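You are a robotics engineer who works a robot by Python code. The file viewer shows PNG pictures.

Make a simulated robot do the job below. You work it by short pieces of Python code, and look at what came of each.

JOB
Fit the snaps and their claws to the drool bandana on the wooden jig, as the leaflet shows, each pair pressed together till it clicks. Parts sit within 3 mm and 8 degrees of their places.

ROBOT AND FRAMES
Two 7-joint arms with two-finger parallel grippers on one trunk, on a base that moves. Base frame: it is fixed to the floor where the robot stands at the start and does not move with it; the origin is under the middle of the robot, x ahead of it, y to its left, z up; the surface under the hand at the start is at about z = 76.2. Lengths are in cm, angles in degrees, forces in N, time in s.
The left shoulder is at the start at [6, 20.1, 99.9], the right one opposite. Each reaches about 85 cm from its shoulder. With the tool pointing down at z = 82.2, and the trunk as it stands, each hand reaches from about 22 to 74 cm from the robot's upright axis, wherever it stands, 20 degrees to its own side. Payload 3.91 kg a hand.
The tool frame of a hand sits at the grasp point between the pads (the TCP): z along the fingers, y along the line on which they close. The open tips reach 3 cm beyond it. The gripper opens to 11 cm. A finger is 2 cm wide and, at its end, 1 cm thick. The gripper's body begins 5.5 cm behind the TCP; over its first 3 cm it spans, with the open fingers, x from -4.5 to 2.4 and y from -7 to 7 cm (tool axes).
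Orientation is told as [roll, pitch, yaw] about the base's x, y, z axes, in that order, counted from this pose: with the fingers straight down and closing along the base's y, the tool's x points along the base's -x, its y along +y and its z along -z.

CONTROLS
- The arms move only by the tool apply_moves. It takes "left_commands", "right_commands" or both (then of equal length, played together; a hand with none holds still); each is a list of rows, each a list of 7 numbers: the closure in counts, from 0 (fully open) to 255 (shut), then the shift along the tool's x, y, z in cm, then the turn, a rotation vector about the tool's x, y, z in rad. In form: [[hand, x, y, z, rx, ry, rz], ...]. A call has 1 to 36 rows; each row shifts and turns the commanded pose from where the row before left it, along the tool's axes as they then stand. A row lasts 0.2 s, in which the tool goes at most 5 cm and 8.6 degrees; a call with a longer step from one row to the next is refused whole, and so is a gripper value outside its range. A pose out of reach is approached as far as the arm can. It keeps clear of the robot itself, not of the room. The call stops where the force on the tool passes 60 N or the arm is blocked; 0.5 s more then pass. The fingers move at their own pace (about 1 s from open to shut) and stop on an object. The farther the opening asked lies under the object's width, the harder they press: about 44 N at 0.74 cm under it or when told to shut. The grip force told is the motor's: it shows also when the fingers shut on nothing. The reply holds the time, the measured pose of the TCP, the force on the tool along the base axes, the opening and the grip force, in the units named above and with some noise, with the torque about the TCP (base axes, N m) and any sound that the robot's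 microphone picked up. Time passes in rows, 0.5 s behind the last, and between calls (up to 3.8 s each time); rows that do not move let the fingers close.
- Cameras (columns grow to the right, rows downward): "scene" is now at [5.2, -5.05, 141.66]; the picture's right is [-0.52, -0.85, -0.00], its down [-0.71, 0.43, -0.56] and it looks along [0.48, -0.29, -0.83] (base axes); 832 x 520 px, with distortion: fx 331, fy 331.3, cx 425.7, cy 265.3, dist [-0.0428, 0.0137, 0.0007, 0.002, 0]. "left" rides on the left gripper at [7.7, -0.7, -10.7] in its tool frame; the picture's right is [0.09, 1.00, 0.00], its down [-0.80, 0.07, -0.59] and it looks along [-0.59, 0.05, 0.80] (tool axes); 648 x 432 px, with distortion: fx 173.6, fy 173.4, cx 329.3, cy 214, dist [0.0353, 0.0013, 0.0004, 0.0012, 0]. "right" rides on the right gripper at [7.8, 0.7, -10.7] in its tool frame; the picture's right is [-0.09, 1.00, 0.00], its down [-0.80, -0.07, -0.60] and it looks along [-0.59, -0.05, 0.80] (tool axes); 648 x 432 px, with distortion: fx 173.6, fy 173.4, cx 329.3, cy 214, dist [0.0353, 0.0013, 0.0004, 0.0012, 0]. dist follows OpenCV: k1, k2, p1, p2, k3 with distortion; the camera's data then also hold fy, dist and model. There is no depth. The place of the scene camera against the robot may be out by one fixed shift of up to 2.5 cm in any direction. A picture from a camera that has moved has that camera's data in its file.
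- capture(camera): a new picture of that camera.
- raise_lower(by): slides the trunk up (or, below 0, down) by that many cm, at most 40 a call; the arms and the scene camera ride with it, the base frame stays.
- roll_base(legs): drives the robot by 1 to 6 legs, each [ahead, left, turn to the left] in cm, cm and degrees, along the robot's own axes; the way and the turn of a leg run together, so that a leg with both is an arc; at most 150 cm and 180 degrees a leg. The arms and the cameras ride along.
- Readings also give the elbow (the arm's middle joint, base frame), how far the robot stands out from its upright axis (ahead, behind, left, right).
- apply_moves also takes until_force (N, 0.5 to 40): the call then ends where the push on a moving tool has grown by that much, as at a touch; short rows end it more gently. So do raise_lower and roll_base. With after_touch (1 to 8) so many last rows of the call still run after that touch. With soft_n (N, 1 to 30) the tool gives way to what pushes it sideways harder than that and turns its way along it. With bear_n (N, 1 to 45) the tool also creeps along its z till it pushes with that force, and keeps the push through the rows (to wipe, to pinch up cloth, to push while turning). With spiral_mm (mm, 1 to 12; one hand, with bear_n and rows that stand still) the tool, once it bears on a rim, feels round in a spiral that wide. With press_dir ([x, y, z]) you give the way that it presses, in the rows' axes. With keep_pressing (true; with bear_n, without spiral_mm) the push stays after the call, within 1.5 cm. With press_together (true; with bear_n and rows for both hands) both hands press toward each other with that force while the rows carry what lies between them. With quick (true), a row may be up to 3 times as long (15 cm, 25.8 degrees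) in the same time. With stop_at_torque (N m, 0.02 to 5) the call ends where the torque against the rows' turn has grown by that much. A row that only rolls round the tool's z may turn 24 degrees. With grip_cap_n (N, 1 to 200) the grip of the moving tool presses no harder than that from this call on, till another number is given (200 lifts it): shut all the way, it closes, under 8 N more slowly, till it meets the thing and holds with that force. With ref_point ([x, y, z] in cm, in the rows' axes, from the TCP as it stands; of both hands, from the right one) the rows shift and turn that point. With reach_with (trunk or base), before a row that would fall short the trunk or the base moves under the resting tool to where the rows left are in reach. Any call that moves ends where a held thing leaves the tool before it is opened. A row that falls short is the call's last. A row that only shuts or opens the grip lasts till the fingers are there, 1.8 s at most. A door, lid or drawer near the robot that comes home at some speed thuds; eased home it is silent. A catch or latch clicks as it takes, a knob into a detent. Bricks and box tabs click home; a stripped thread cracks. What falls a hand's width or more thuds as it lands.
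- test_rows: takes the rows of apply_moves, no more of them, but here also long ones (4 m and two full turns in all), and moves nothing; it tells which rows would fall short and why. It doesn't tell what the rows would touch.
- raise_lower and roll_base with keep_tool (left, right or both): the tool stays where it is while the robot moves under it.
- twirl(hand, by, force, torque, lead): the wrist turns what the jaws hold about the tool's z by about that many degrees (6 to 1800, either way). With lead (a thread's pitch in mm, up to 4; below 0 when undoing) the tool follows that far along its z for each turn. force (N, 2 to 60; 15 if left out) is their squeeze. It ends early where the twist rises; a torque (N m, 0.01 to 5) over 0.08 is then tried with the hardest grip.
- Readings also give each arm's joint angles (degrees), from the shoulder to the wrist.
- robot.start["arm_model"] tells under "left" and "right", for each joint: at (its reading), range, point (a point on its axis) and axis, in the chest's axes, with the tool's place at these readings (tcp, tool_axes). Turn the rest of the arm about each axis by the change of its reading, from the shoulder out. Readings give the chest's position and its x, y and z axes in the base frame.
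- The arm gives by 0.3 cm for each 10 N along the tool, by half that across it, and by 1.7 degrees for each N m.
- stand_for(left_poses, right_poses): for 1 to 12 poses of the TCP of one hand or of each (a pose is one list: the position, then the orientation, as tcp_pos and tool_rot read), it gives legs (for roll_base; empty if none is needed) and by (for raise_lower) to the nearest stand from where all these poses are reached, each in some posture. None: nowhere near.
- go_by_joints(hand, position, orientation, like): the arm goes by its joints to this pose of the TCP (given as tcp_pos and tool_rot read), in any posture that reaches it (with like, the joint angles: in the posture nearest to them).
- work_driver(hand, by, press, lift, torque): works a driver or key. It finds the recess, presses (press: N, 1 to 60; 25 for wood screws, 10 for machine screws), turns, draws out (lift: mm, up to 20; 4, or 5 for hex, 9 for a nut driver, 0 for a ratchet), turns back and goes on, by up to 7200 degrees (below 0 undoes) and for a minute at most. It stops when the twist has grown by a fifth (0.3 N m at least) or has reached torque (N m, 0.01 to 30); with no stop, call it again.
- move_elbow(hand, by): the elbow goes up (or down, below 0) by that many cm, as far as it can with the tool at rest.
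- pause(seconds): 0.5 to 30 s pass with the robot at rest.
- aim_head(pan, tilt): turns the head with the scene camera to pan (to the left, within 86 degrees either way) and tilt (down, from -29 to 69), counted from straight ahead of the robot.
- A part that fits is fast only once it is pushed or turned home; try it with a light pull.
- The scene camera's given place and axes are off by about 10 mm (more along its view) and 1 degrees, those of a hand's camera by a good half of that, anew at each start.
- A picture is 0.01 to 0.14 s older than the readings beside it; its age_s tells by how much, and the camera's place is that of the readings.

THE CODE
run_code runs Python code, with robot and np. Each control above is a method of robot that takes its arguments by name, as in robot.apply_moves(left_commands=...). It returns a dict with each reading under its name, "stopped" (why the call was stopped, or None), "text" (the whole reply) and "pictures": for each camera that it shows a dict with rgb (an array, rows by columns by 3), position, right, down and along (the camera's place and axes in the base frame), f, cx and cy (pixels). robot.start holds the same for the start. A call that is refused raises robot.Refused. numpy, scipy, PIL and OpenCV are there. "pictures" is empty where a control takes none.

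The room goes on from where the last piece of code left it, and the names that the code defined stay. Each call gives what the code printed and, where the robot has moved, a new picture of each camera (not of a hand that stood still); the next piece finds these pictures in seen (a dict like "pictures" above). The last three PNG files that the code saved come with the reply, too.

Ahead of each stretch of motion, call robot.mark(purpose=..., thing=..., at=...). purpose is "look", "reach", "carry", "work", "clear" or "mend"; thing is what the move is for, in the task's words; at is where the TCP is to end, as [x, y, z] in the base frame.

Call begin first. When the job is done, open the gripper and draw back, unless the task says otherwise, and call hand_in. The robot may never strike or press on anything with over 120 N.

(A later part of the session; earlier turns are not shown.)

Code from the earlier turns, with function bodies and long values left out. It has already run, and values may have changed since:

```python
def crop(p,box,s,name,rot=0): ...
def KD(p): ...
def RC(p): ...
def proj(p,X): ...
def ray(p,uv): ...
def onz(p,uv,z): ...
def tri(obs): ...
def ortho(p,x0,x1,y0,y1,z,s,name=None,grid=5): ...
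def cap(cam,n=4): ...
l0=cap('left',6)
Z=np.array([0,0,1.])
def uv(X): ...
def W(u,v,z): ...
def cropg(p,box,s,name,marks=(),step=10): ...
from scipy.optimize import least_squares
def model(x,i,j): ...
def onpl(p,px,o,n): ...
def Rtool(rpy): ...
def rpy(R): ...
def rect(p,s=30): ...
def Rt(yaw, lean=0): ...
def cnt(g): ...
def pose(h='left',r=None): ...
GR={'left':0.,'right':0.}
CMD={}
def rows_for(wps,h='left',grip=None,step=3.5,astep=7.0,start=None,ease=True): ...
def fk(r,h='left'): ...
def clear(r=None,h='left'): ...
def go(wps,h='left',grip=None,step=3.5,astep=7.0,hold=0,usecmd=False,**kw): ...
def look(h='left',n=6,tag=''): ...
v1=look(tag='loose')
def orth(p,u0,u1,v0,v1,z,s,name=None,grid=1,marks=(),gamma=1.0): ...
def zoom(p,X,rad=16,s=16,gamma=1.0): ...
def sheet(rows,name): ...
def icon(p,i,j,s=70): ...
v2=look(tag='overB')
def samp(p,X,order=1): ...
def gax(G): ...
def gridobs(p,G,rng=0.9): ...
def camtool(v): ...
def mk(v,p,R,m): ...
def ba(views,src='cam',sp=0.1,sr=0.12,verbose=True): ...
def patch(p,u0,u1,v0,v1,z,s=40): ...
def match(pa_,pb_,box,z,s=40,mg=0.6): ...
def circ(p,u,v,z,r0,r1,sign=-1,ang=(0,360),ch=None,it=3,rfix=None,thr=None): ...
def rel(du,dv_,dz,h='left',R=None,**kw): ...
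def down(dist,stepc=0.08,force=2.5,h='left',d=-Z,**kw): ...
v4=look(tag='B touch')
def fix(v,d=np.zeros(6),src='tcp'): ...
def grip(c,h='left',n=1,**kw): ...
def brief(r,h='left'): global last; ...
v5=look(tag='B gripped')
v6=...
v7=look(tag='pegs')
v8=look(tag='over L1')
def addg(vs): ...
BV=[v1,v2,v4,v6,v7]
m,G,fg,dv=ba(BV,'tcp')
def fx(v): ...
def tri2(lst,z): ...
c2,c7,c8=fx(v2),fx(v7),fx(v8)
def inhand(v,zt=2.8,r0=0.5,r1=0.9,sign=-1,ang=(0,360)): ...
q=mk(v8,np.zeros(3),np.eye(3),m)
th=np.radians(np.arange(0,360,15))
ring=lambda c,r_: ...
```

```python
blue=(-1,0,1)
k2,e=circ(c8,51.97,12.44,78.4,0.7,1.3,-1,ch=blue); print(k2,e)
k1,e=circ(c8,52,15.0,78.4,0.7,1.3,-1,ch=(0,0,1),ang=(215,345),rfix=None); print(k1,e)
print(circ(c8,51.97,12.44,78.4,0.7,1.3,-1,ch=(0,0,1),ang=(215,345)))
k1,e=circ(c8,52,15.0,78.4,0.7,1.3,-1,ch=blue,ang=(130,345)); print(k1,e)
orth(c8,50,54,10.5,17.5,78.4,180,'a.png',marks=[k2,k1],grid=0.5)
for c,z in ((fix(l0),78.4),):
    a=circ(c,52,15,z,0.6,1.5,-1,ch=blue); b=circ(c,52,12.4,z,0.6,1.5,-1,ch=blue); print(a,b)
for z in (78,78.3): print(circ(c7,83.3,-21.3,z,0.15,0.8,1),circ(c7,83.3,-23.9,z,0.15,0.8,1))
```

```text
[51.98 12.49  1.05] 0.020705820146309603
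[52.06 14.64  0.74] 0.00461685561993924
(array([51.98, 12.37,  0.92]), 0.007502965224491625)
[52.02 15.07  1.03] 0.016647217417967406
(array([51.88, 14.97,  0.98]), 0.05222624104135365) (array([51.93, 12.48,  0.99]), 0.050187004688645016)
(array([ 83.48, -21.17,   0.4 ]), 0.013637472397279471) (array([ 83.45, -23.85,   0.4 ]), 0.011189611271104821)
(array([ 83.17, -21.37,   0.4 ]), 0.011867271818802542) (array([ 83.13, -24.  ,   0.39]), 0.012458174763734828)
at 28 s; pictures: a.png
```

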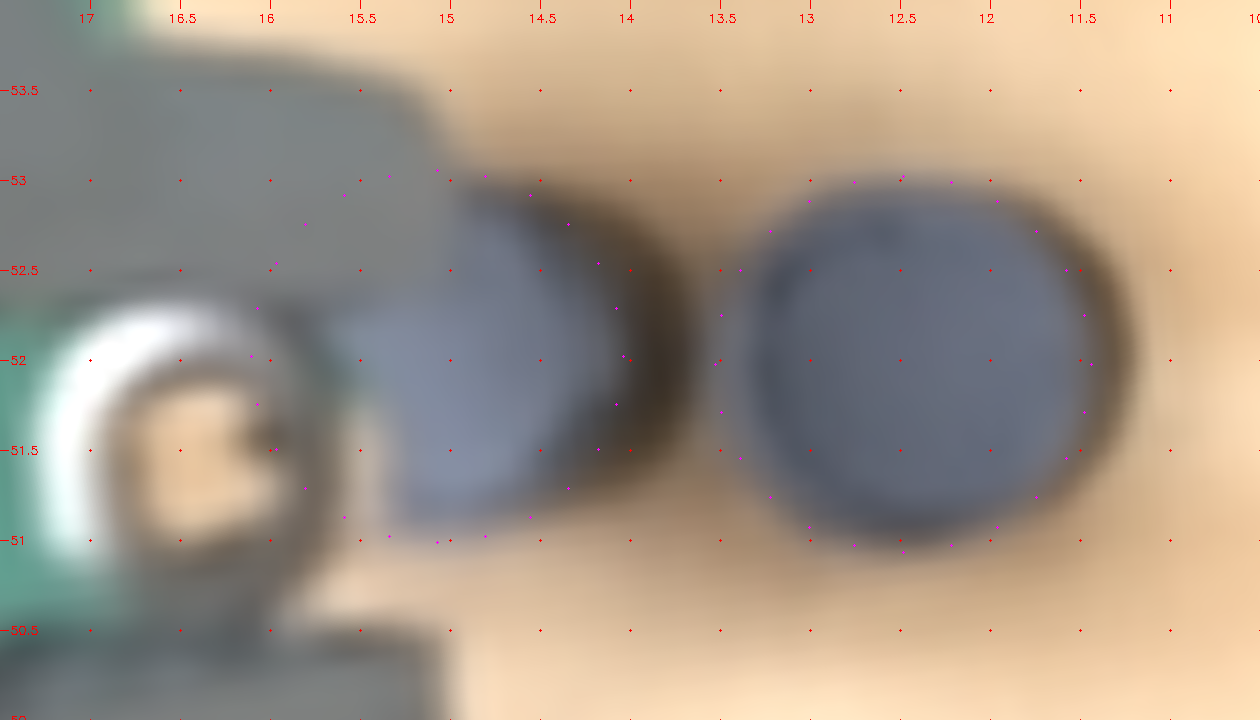

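```python
r=rel(0.38,0.34,-2.35,step=1.2)
def selffix(v):
    # per-view pose correction from the cutting mat's grid
    v['gobs']=ob=gridobs(fix(v),G); gu,gv,o=gax(G)
    if len(ob)<12: print('few grid points',len(ob)); v['d']=np.zeros(6); return fx(v)
    def f(d):
        q=fix(v,d); D=ob[:,2:5]@RC(q); X=q['position']+D*((G['z']-q['position'][2])/D[:,2])[:,None]-o
        return np.r_[d[:3]/0.1,np.degrees(d[3:])/0.12,np.where(ob[:,0]==0,X@gu-ob[:,1]*G['su'],X@gv-ob[:,1]*G['sv'])*ob[:,5]/0.3]
    v['d']=least_squares(f,np.zeros(6),loss='soft_l1',x_scale='jac').x; print('  grid',len(ob),uv(v['d'][:3]),np.degrees(v['d'][3:]),'TCP',uv(fx(v)['P'])); return fx(v)
v9=look(tag='L1 low'); c9=selffix(v9)
k,e=circ(c9,51.97,12.44,78.4,0.7,1.3,-1,ch=blue); print(k,e)
print('L2',tri2([(c8,k2[0],k2[1]),(c9,k[0],k[1])],78.4), 'text',match(c8,c9,(46,48.3,10,15.5),77.4))
orth(c9,49.5,54.5,10.5,17.5,78.4,170,'a.png',marks=[k,(k[0]+.04,k[1]+2.6,1.03)],grid=0.5)
```

```text
t 29.8 stop None | uvz [52.01 15.1  81.86] rot [0.1, 0.2, 75.9] F [0.0, -0.2, -0.3] T [-0.04, -0.02, -0.01] gap 1.37 grip 12.3
  rows 5 err uvz [-0.07  0.16 -0.09] ang [-0.17  0.15 -0.1 ]
  axis-to-leaflet {'upper': 32.0, 'fore': 38.0, 'hand': 41.5} shoulder [ 20.87 -17.02 112.98]
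  view 9 mount [  7.74  -0.65 -10.63]
  grid 83 [ 0.03 -0.12 -0.02] [-0.06  0.01  0.02] TCP [52.04 14.98 81.84]
[51.99 12.49  1.04] 0.01712023795989062
L2 (array([51.98, 12.55, 78.22]), [array([-0.,  0.]), array([ 0., -0.])]) text (array([47.12, 12.79, 77.29]), [array([-0.,  0.]), array([ 0., -0.])], 0.89)
at 30 s; pictures: scene, left, a.png
```

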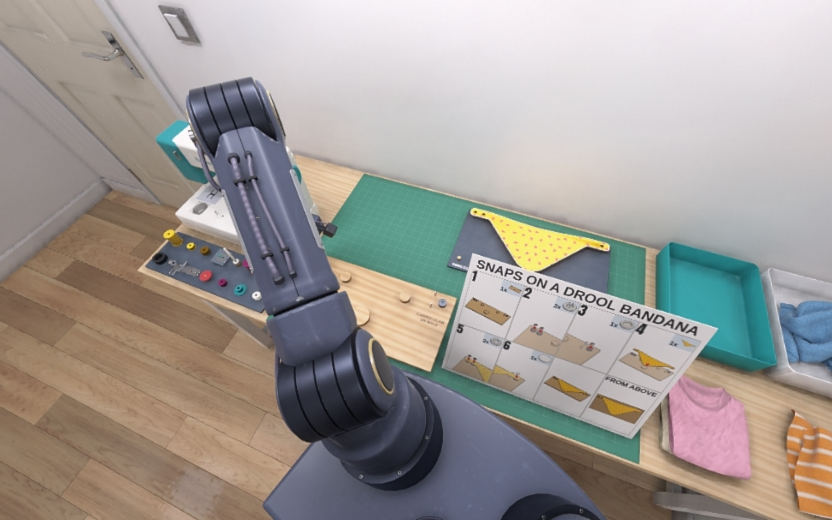

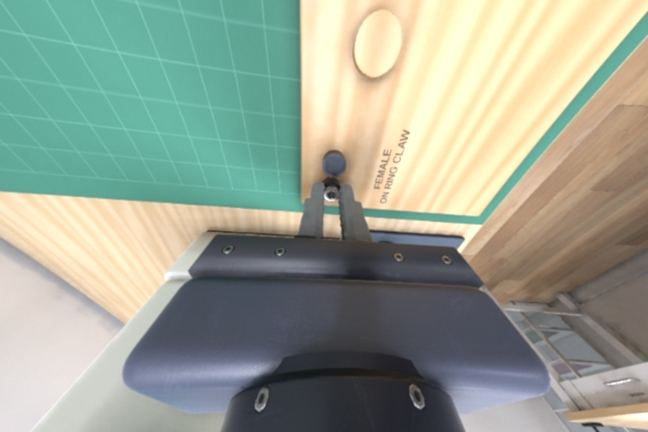

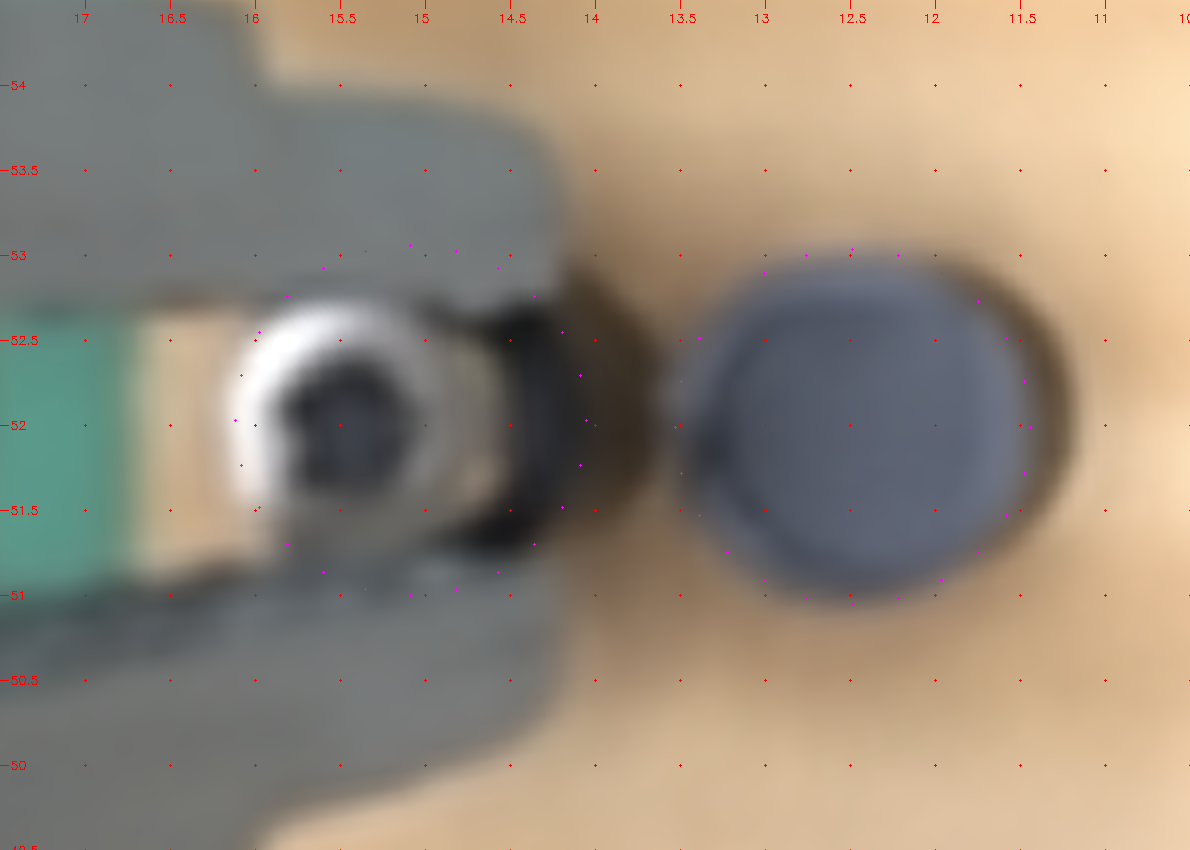

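```python
d=W(0,0.1,-1); d/=np.linalg.norm(d)
r=down(1.0,stepc=0.07,d=d)
v10=look(tag='L1 touch'); c10=selffix(v10); zt=c10['P'][2]-3
k,e=circ(c10,51.97,12.44,zt,0.7,1.3,-1,ch=blue); print(k,e)
orth(c10,49.5,54.5,10.5,17.5,zt,170,'a.png',marks=[k,(k[0]+.04,k[1]+2.6,1.03)],grid=0.5)
```

```text
t 31.7 stop stopped in row 7 (left hand): the force on the tool changed by as much as was asked; the commanded pose now lies on the row's line, as far along as the tool got | uvz [52.1  14.93 81.58] rot [0.1, 0.2, 75.9] F [0.4, 0.8, -0.5] T [-0.02, 0.0, -0.02] gap 1.37 grip 12.5
  went 0.26
  view 10 mount [  7.68  -0.65 -10.7 ]
  grid 82 [-0.01  0.05 -0.  ] [-0.05  0.    0.02] TCP [52.09 14.97 81.58]
[52.01 12.42  1.03] 0.015195709674768576
at 32 s; pictures: scene, a.png
```

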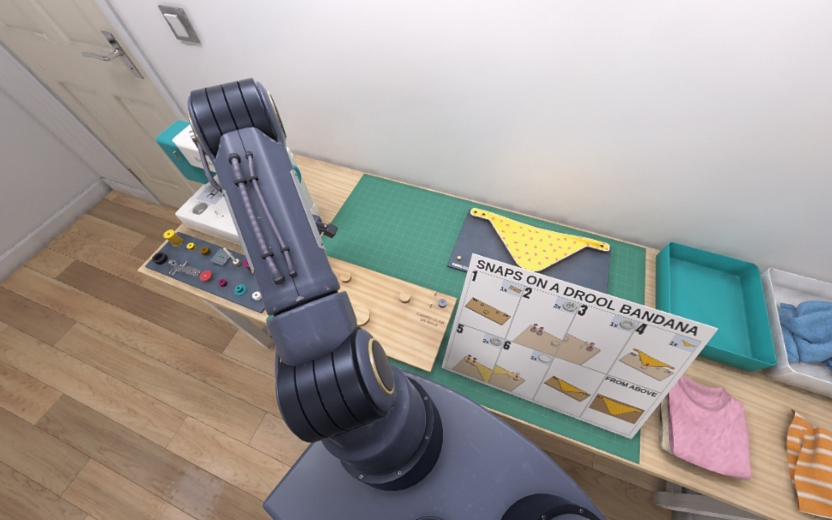

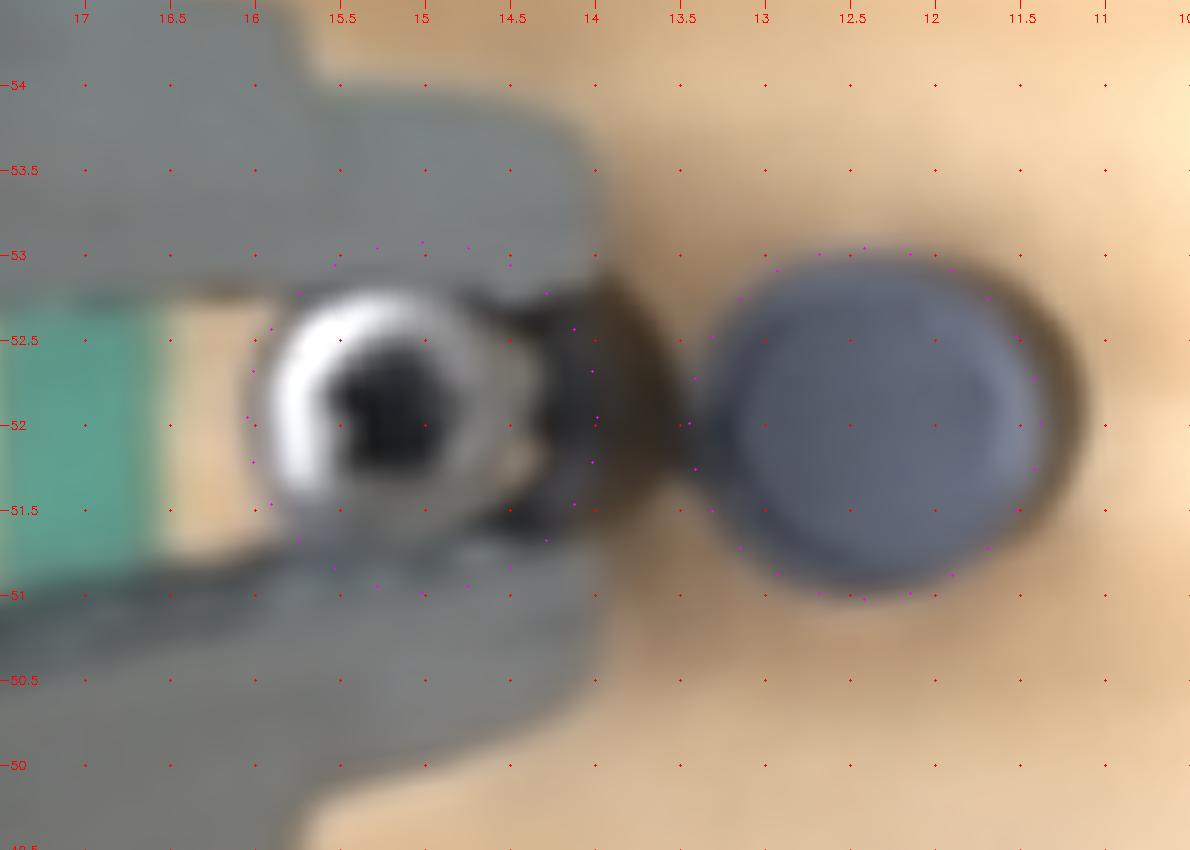

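```python
robot.mark(purpose='clear',thing='first ring claw',at=list(W(52.1,15,84.5)))
r=grip(cnt(2.6))
r=rel(0,0,3,step=1.5)
v11=look(tag='L1 placed'); c11=selffix(v11)
orth(c11,49.5,54.5,10.5,17.5,78.5,170,'a.png',marks=[(52.0,12.45,1.03),(52.04,15.05,1.03)],grid=0.5)
```

```text
t 32.5 stop None | uvz [52.09 14.9  81.6 ] rot [0.1, 0.2, 75.9] F [0.1, 0.3, -0.2] T [0.0, -0.01, -0.02] gap 2.59 grip 0.0
  extra {'left_mean force': [0.05, -0.01, -0.27], 'right_mean force': [0.31, -0.22, -0.55]}
t 33.8 stop None | uvz [51.87 15.01 84.39] rot [0.1, 0.2, 75.9] F [0.2, 0.2, 0.3] T [0.0, -0.01, -0.04] gap 2.59 grip 0.1
  rows 4 err uvz [-0.21  0.05 -0.3 ] ang [-0.17  0.15 -0.1 ]
  axis-to-leaflet {'upper': 32.3, 'fore': 38.5, 'hand': 41.4} shoulder [ 20.87 -17.03 112.99]
  view 11 mount [  7.76  -0.92 -10.77]
  grid 98 [0.16 0.   0.09] [-0.05  0.05  0.01] TCP [52.03 15.02 84.48]
at 34 s; pictures: scene, left, a.png
```

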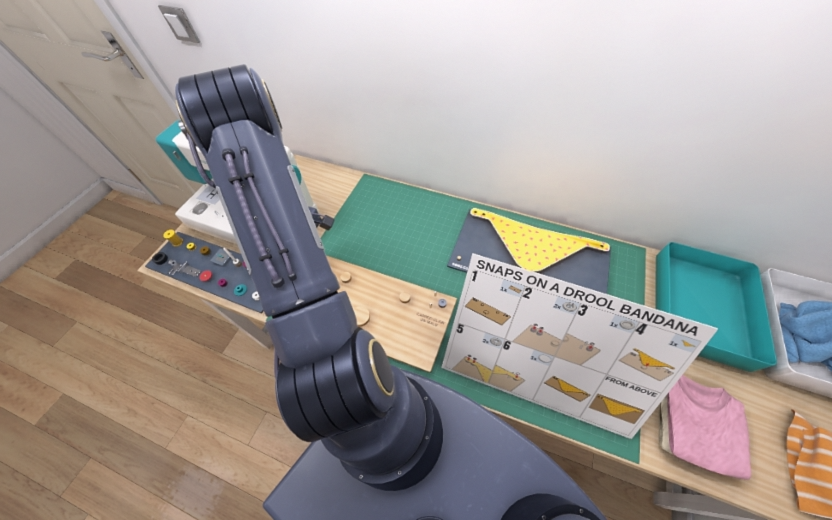

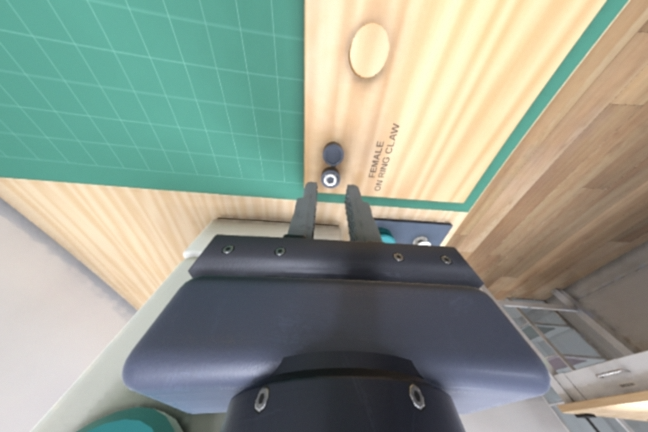

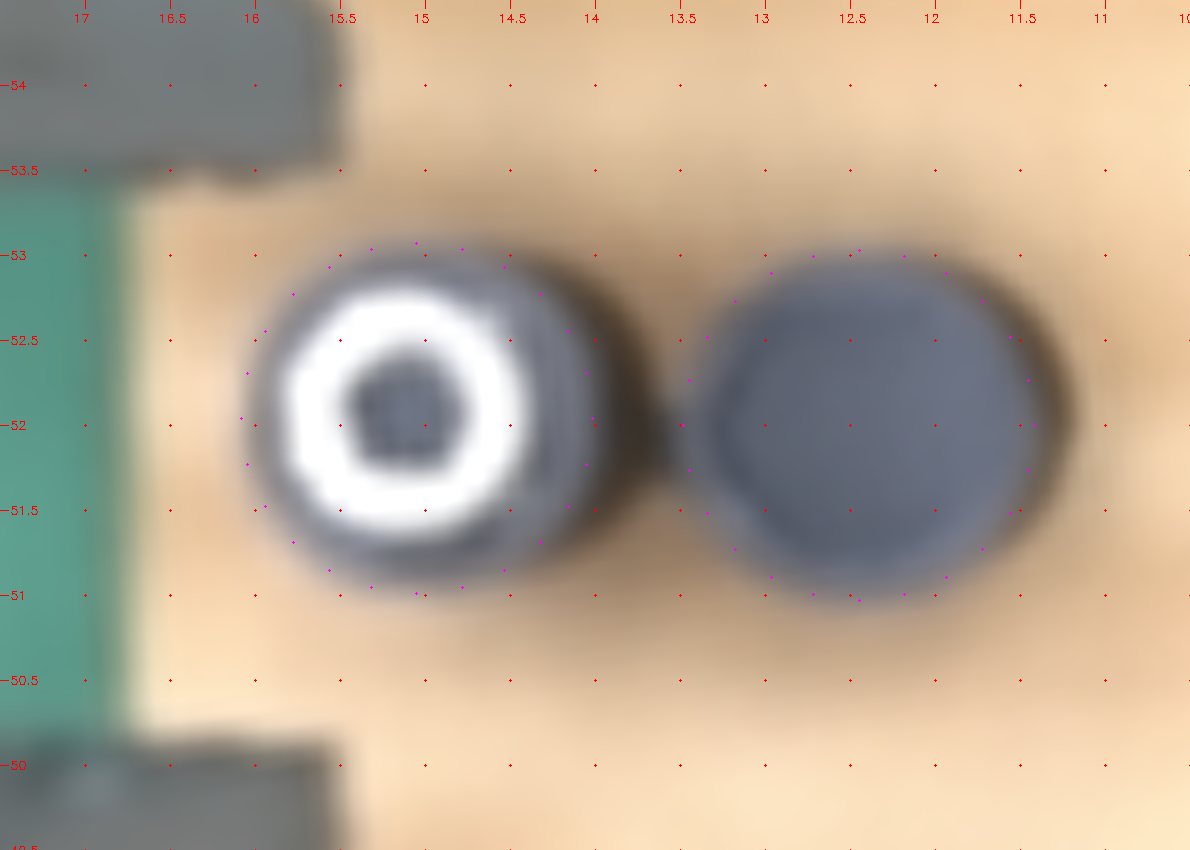

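```python
c1=fx(v1); kA,e=circ(c1,64.1,-39.4,77.3,0.5,1.0); print(kA,e)
def sync(c,h='left'): CMD[h]=(c['P'].copy(),CMD[h][1])
sync(c11)
robot.mark(purpose='reach',thing='second ring claw',at=list(W(kA[0],kA[1],80)))
r=go([(W(62,-8,86),None),(W(64.5,-25,85),None),(W(kA[0],kA[1]+1.5,83.6),None),(W(kA[0],kA[1],82.3),None)],usecmd=True)
v12=look(tag='over A'); c12=selffix(v12)
kA,e=circ(c12,kA[0],kA[1],77.3,0.5,1.0); print(kA,e)
orth(c12,61,70,-50,-32,77.3,80,'a.png',marks=[kA])
orth(c12,61,88,-55,-28,77.3,40,'b.png',grid=5,gamma=0.6)
```

```text
[ 64.28 -39.24   0.78] 0.007804134034256778
t 38.5 stop None | uvz [ 64.1  -39.36  82.56] rot [0.0, 0.1, 75.9] F [0.2, -0.3, -0.1] T [-0.03, 0.02, 0.01] gap 2.59 grip 0.1
  rows 19 err uvz [-0.18 -0.12  0.26] ang [-0.1   0.02 -0.1 ]
  axis-to-leaflet {'upper': 24.2, 'fore': 10.8, 'hand': 13.3} shoulder [ 20.88 -17.14 112.93]
  view 12 mount [  7.69  -0.82 -10.73]
  grid 27 [0.08 0.12 0.01] [-0.   -0.01  0.02] TCP [ 64.17 -39.24  82.57]
[ 64.35 -39.32   0.75] 0.006084251413085006
at 39 s; pictures: scene, left, a.png, b.png
```

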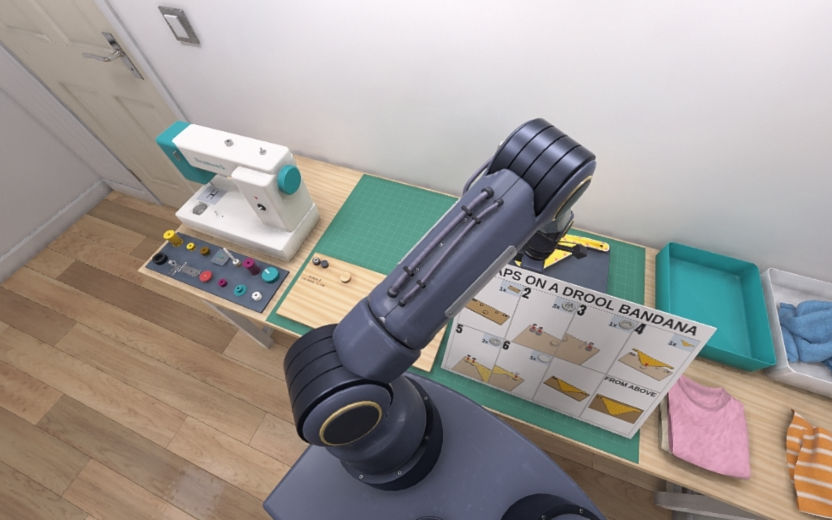

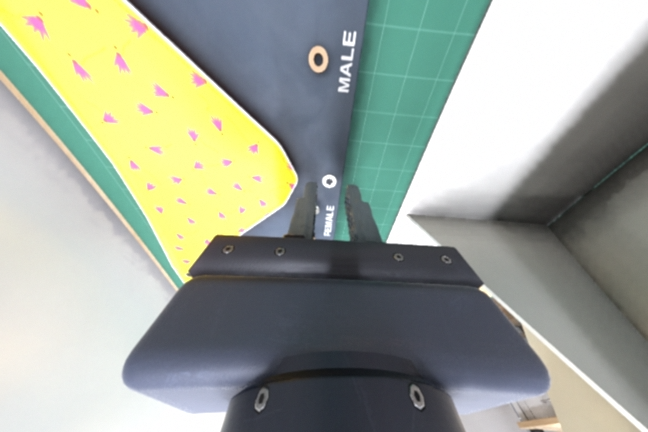

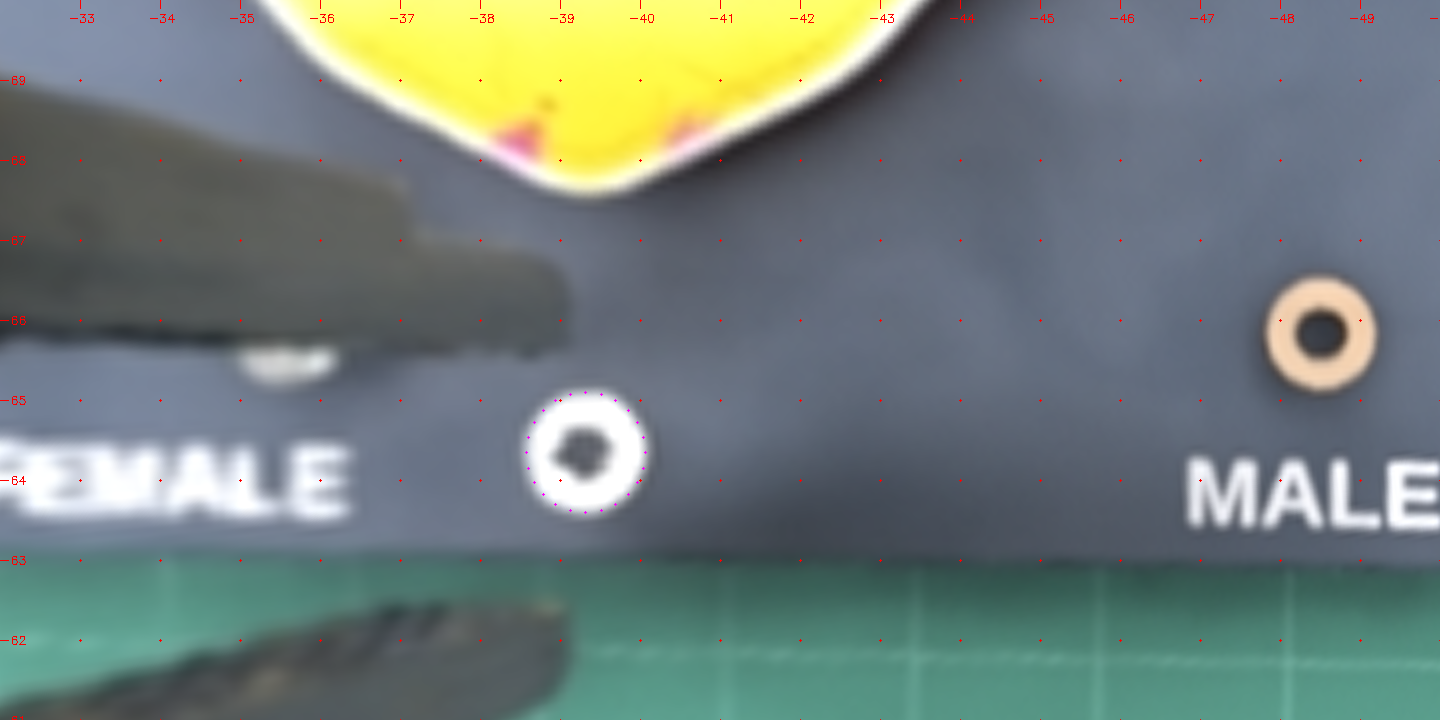

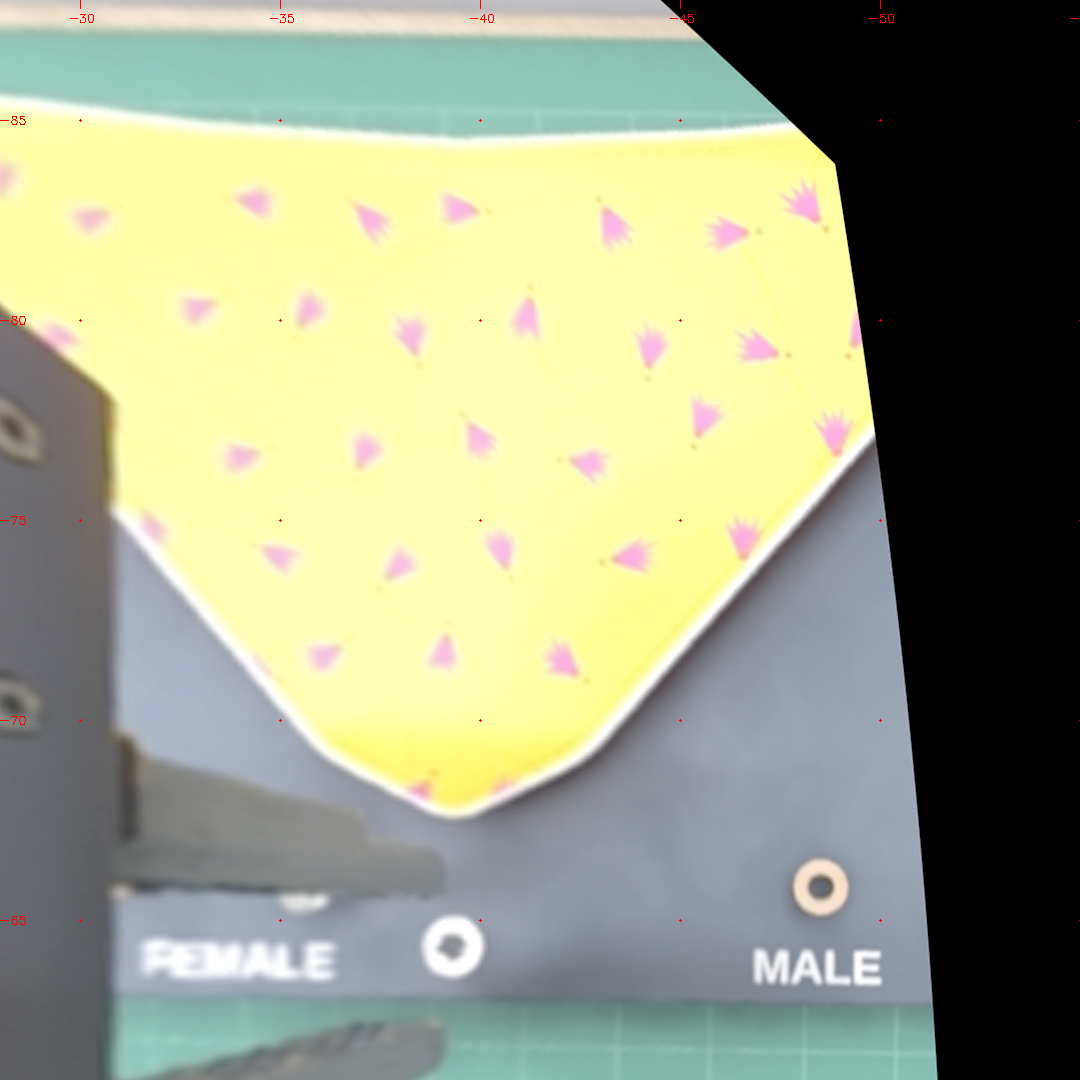

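```python
sync(c12)
r=go([(W(kA[0],kA[1],80.35),None)],usecmd=True,step=1.2,grip=cnt(2.3))
r=down(0.9,stepc=0.07)
r=grip(255,grip_cap_n=14)
v13=look(tag='A gripped'); c13=selffix(v13); print(inhand(v13,2.7))
sheet([[zoom(v13,(331,192),30,11)]],'a.png')
```

```text
t 39.6 stop None | uvz [ 64.43 -39.23  80.19] rot [0.0, -0.1, 75.8] F [0.1, 0.4, -0.7] T [-0.02, 0.0, 0.0] gap 2.29 grip 0.1
  rows 4 err uvz [ 0.08  0.09 -0.16] ang [ 0.1  -0.02 -0.2 ]
  axis-to-leaflet {'upper': 22.2, 'fore': 9.9, 'hand': 13.8} shoulder [ 20.89 -17.13 112.93]
t 41.2 stop stopped in row 6 (left hand): the force on the tool changed by as much as was asked; the commanded pose now lies on the row's line, as far along as the tool got | uvz [ 64.43 -39.33  79.99] rot [0.0, 0.0, 75.8] F [-0.8, -0.5, 2.1] T [0.03, 0.02, -0.03] gap 2.29 grip 0.1
  went 0.2
t 42.7 stop None | uvz [ 64.47 -39.22  79.94] rot [0.1, -0.1, 75.9] F [-0.1, -0.8, 0.2] T [-0.01, 0.01, -0.01] gap 1.39 grip 12.8
  extra {'left_mean force': [0.09, 0.12, 0.44], 'right_mean force': [0.1, -0.02, 0.07]}
  view 13 mount [  7.79  -0.67 -10.81]
  grid 29 [-0.03 -0.01  0.04] [0.   0.02 0.02] TCP [ 64.44 -39.23  79.98]
[0.05 0.   2.7  0.73 0.01]
at 43 s; pictures: scene, left, a.png
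```

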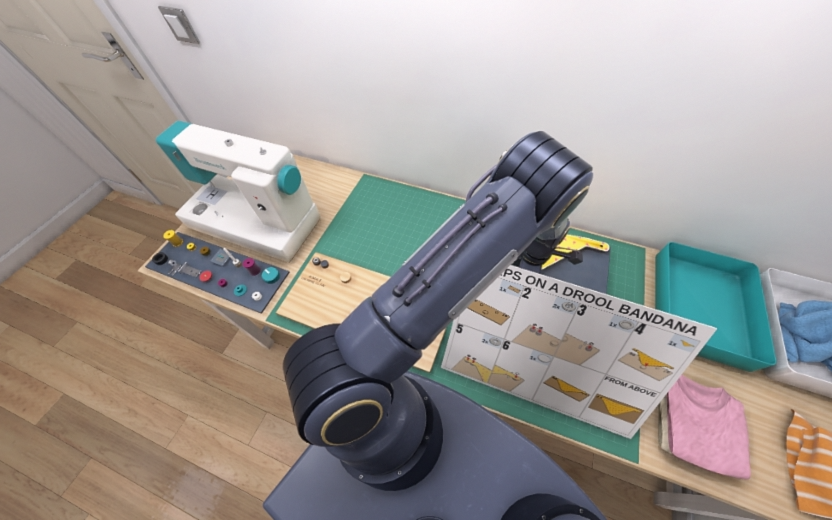

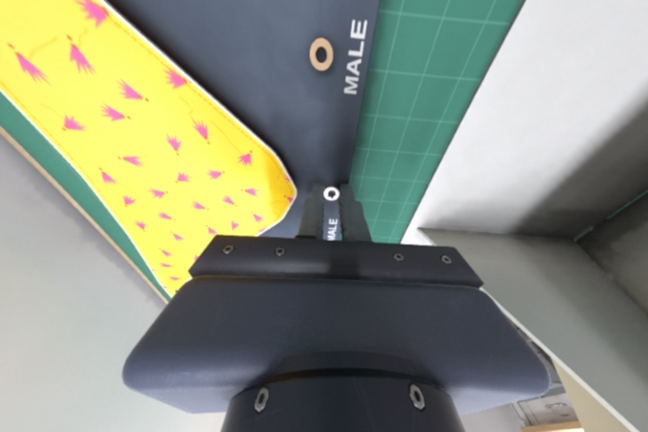

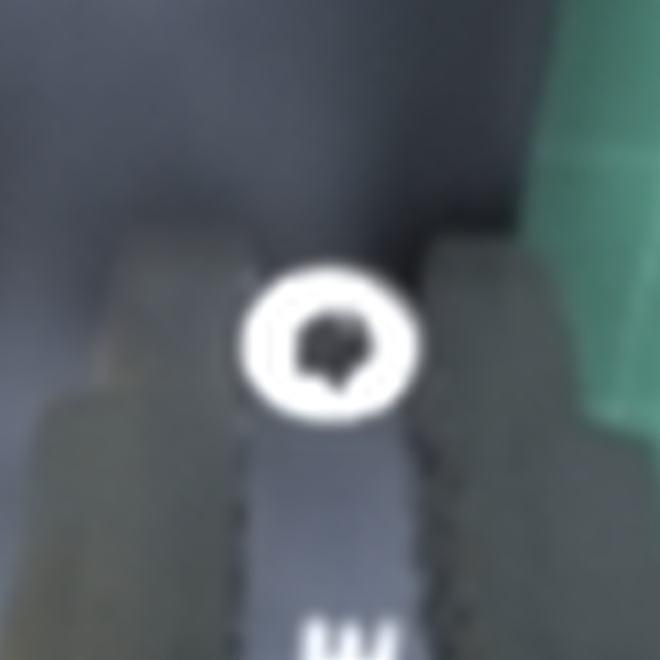

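```python
sync(c13)
robot.mark(purpose='carry',thing='second ring claw',at=list(W(52.0,12.48,81.55)))
r=go([(W(64.4,-39.1,82.3),None),(W(64,-34,84.5),None),(W(61.5,-10,85.5),None),(W(53,10.5,84.3),None),(W(52.0,12.48,82.2),None)],usecmd=True)
v14=look(tag='L2 low'); c14=selffix(v14); print(inhand(v14,2.7))
orth(c14,49.5,54.5,10.5,17.5,78.5,170,'a.png',marks=[(52.0,12.45,1.03),(52.04,15.05,1.03)],grid=0.5)
```

```text
t 47.5 stop None | uvz [52.11 12.38 82.11] rot [0.1, 0.0, 75.9] F [-0.4, 0.3, 1.2] T [0.02, -0.01, -0.03] gap 1.37 grip 12.9
  rows 19 err uvz [ 0.11 -0.1  -0.09] ang [ 0.02  0.1  -0.1 ]
  axis-to-leaflet {'upper': 32.0, 'fore': 36.4, 'hand': 38.7} shoulder [ 20.87 -17.17 113.02]
  view 14 mount [  7.77  -0.7  -10.62]
  grid 108 [-0.   -0.04 -0.03] [-0.08 -0.02  0.  ] TCP [52.11 12.35 82.08]
[-0.02 -0.02  2.7   0.66  0.01]
at 48 s; pictures: scene, left, a.png
```

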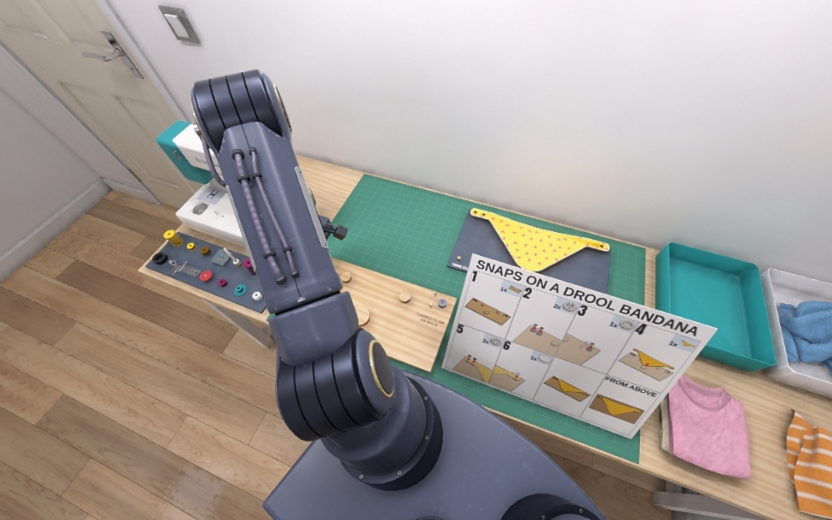

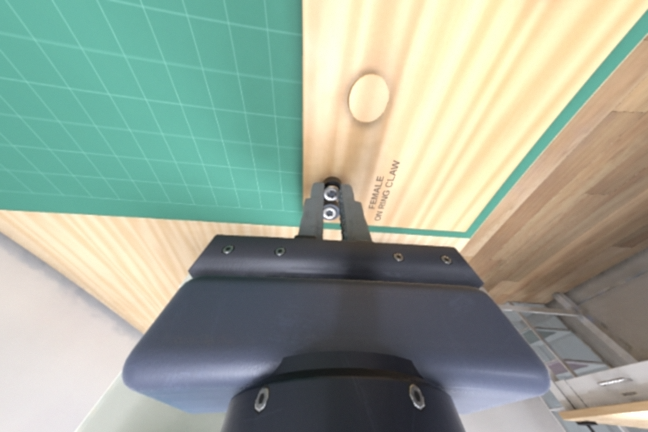

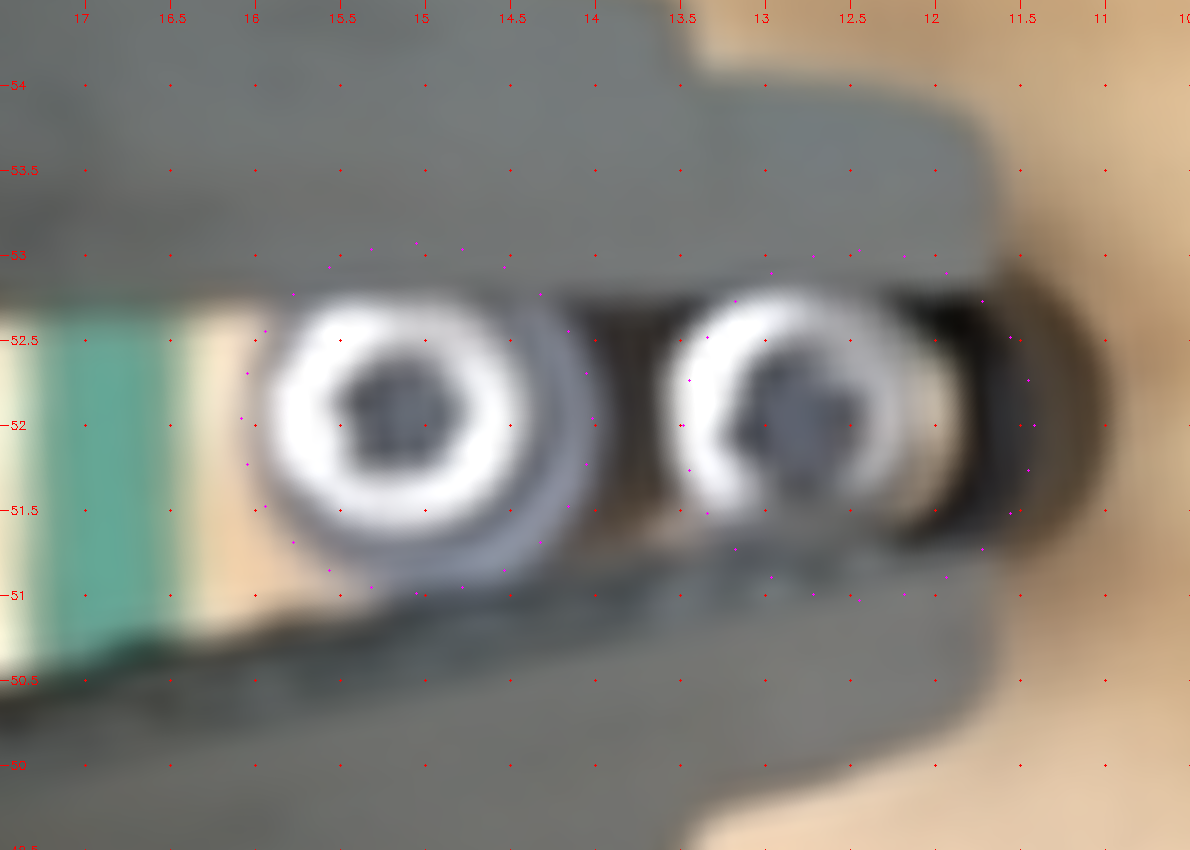

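```python
def land(du,dv_,dz0,dist,stepc=0.07,force=2.5,h='left',**kw):
    # first rows take up the sideways correction while sinking dz0, then straight down to the touch
    p,R=CMD[h]; n0=max(2,int(np.ceil(np.linalg.norm([du,dv_,dz0])/0.3))); n=int(np.ceil(dist/stepc))
    rows=[[GR[h],*map(float,R.T@W(du,dv_,-dz0)/n0),0,0,0]]*n0+[[GR[h],*map(float,R.T@(-Z*dist/n)),0,0,0]]*n
    r=robot.apply_moves(**{h+'_commands':rows},until_force=force,**kw); brief(r,h); q=p+W(du,dv_,0); q[2]=pose(h)[0][2]; CMD[h]=(q,R); return r
sync(c14)
r=land(-0.11,0.11,0.25,0.7)
v15=look(tag='L2 touch'); c15=selffix(v15)
orth(c15,49.5,54.5,10.5,17.5,78.5,170,'a.png',marks=[(52.0,12.45,1.03),(52.04,15.05,1.03)],grid=0.5)
```

```text
t 49.8 stop stopped in row 9 (left hand): the force on the tool changed by as much as was asked; the commanded pose now lies on the row's line, as far along as the tool got | uvz [51.86 12.54 81.5 ] rot [0.1, 0.0, 75.9] F [0.8, 0.9, -0.1] T [-0.02, 0.0, 0.02] gap 1.37 grip 12.9
  view 15 mount [  7.8   -0.86 -10.8 ]
  grid 99 [ 0.06 -0.08  0.09] [-0.08  0.01  0.03] TCP [51.91 12.46 81.59]
at 50 s; pictures: scene, left, a.png
```

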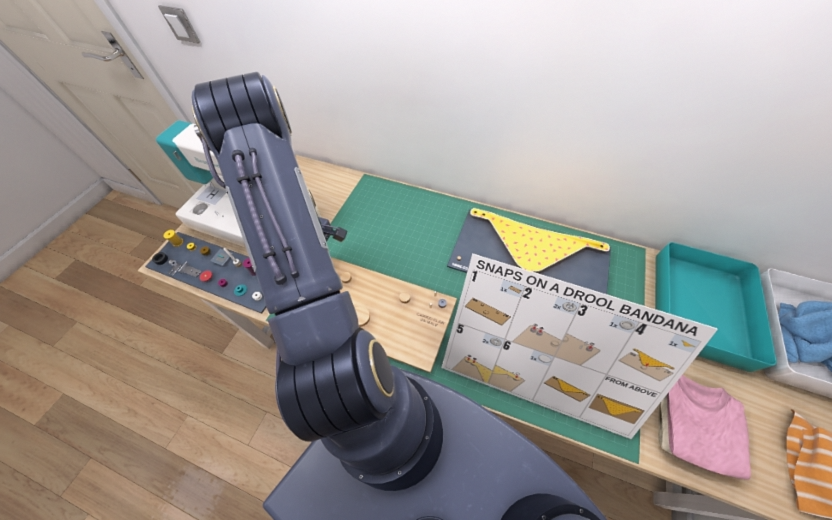

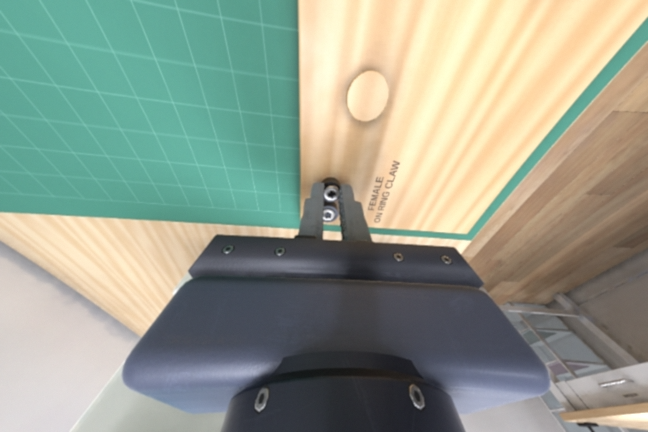

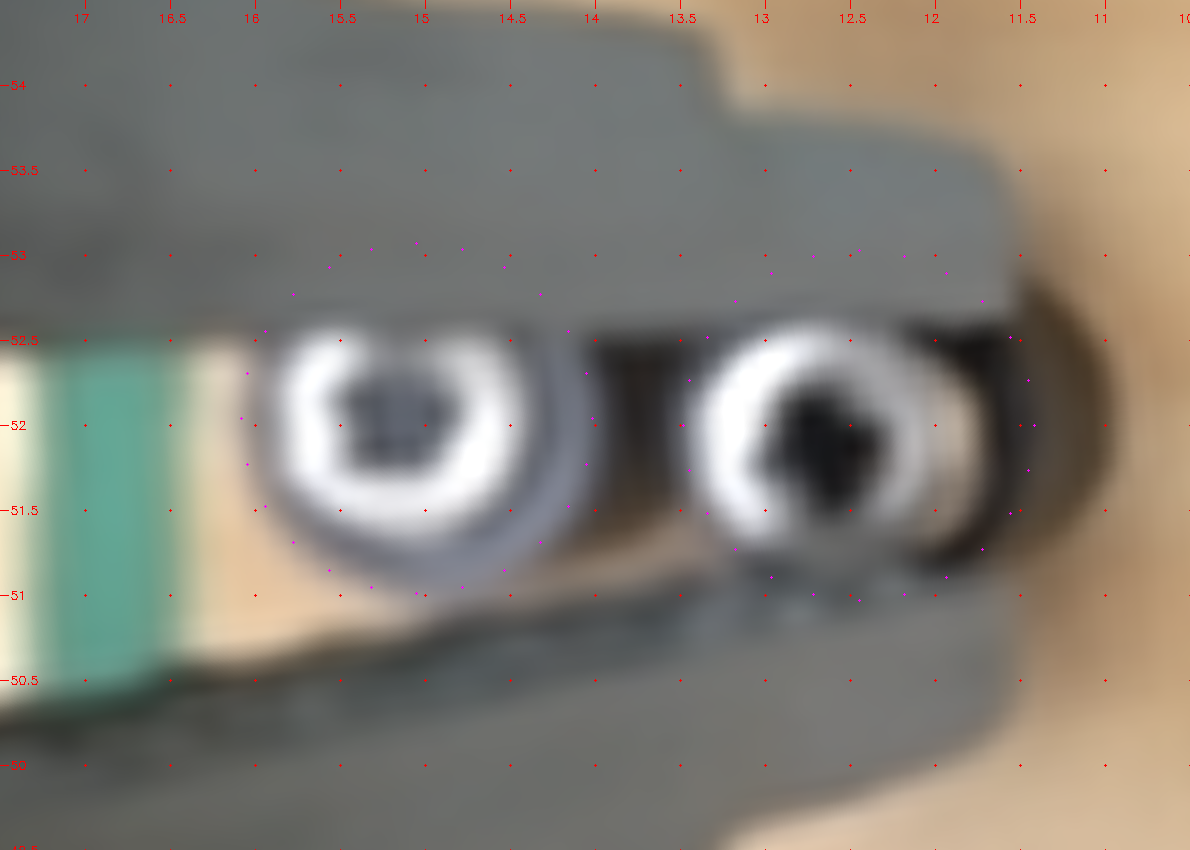

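```python
def nudge(du,dv_,dz,h='left',**kw):
    p,R=CMD[h]; r=robot.apply_moves(**{h+'_commands':[[GR[h],*map(float,R.T@W(du,dv_,dz)),0,0,0]]},**kw); CMD[h]=(p+W(du,dv_,dz),R); brief(r,h); return r
r=nudge(0.09,0,0)
v16=look(tag='L2 touch2'); c16=selffix(v16); e=uv(c16['P'])[:2]-[52.02,12.47]; print(e)
ims=[orth(c16,50.3,53.7,10.5,17.5,78.5,170,marks=[(52.0,12.45,1.03),(52.04,15.05,1.03)],grid=0.5)]
if np.linalg.norm(e)<0.06:
    robot.mark(purpose='clear',thing='second ring claw',at=list(W(52.0,12.5,84.5)))
    r=grip(cnt(2.6)); sync(c16); r=rel(0,0,3,step=1.5)
    v17=look(tag='L2 placed'); c17=selffix(v17)
    ims.append(orth(c17,50.3,53.7,10.5,17.5,78.5,170,marks=[(52.0,12.45,1.03),(52.04,15.05,1.03)],grid=0.5))
sheet([[i] for i in ims],'a.png')
```

```text
t 50.2 stop None | uvz [52.07 12.43 81.57] rot [0.1, 0.0, 75.9] F [0.1, -0.1, -0.2] T [0.03, -0.02, 0.05] gap 1.37 grip 12.4
  view 16 mount [  7.66  -0.63 -10.58]
  grid 103 [-0.05  0.05  0.04] [-0.07 -0.03  0.02] TCP [52.02 12.48 81.61]
[0.   0.01]
t 51.0 stop None | uvz [51.98 12.42 81.53] rot [0.1, 0.0, 75.9] F [-0.6, -0.5, -0.7] T [0.01, 0.0, -0.04] gap 2.56 grip 0.1
  extra {'left_mean force': [-0.16, 0.03, 0.6], 'right_mean force': [0.02, -0.29, 0.11]}
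t 52.1 stop None | uvz [51.96 12.55 84.59] rot [0.1, 0.0, 75.9] F [0.2, -0.2, 0.1] T [0.0, 0.01, -0.03] gap 2.56 grip 0.1
  rows 4 err uvz [-0.06  0.07 -0.02] ang [ 0.02  0.1  -0.1 ]
  axis-to-leaflet {'upper': 32.2, 'fore': 37.0, 'hand': 38.9} shoulder [ 20.87 -17.17 113.02]
  view 17 mount [  7.65  -0.85 -10.62]
  grid 122 [ 0.12 -0.09 -0.02] [-0.05 -0.03  0.02] TCP [52.08 12.46 84.57]
at 52 s; pictures: scene, left, a.png
```

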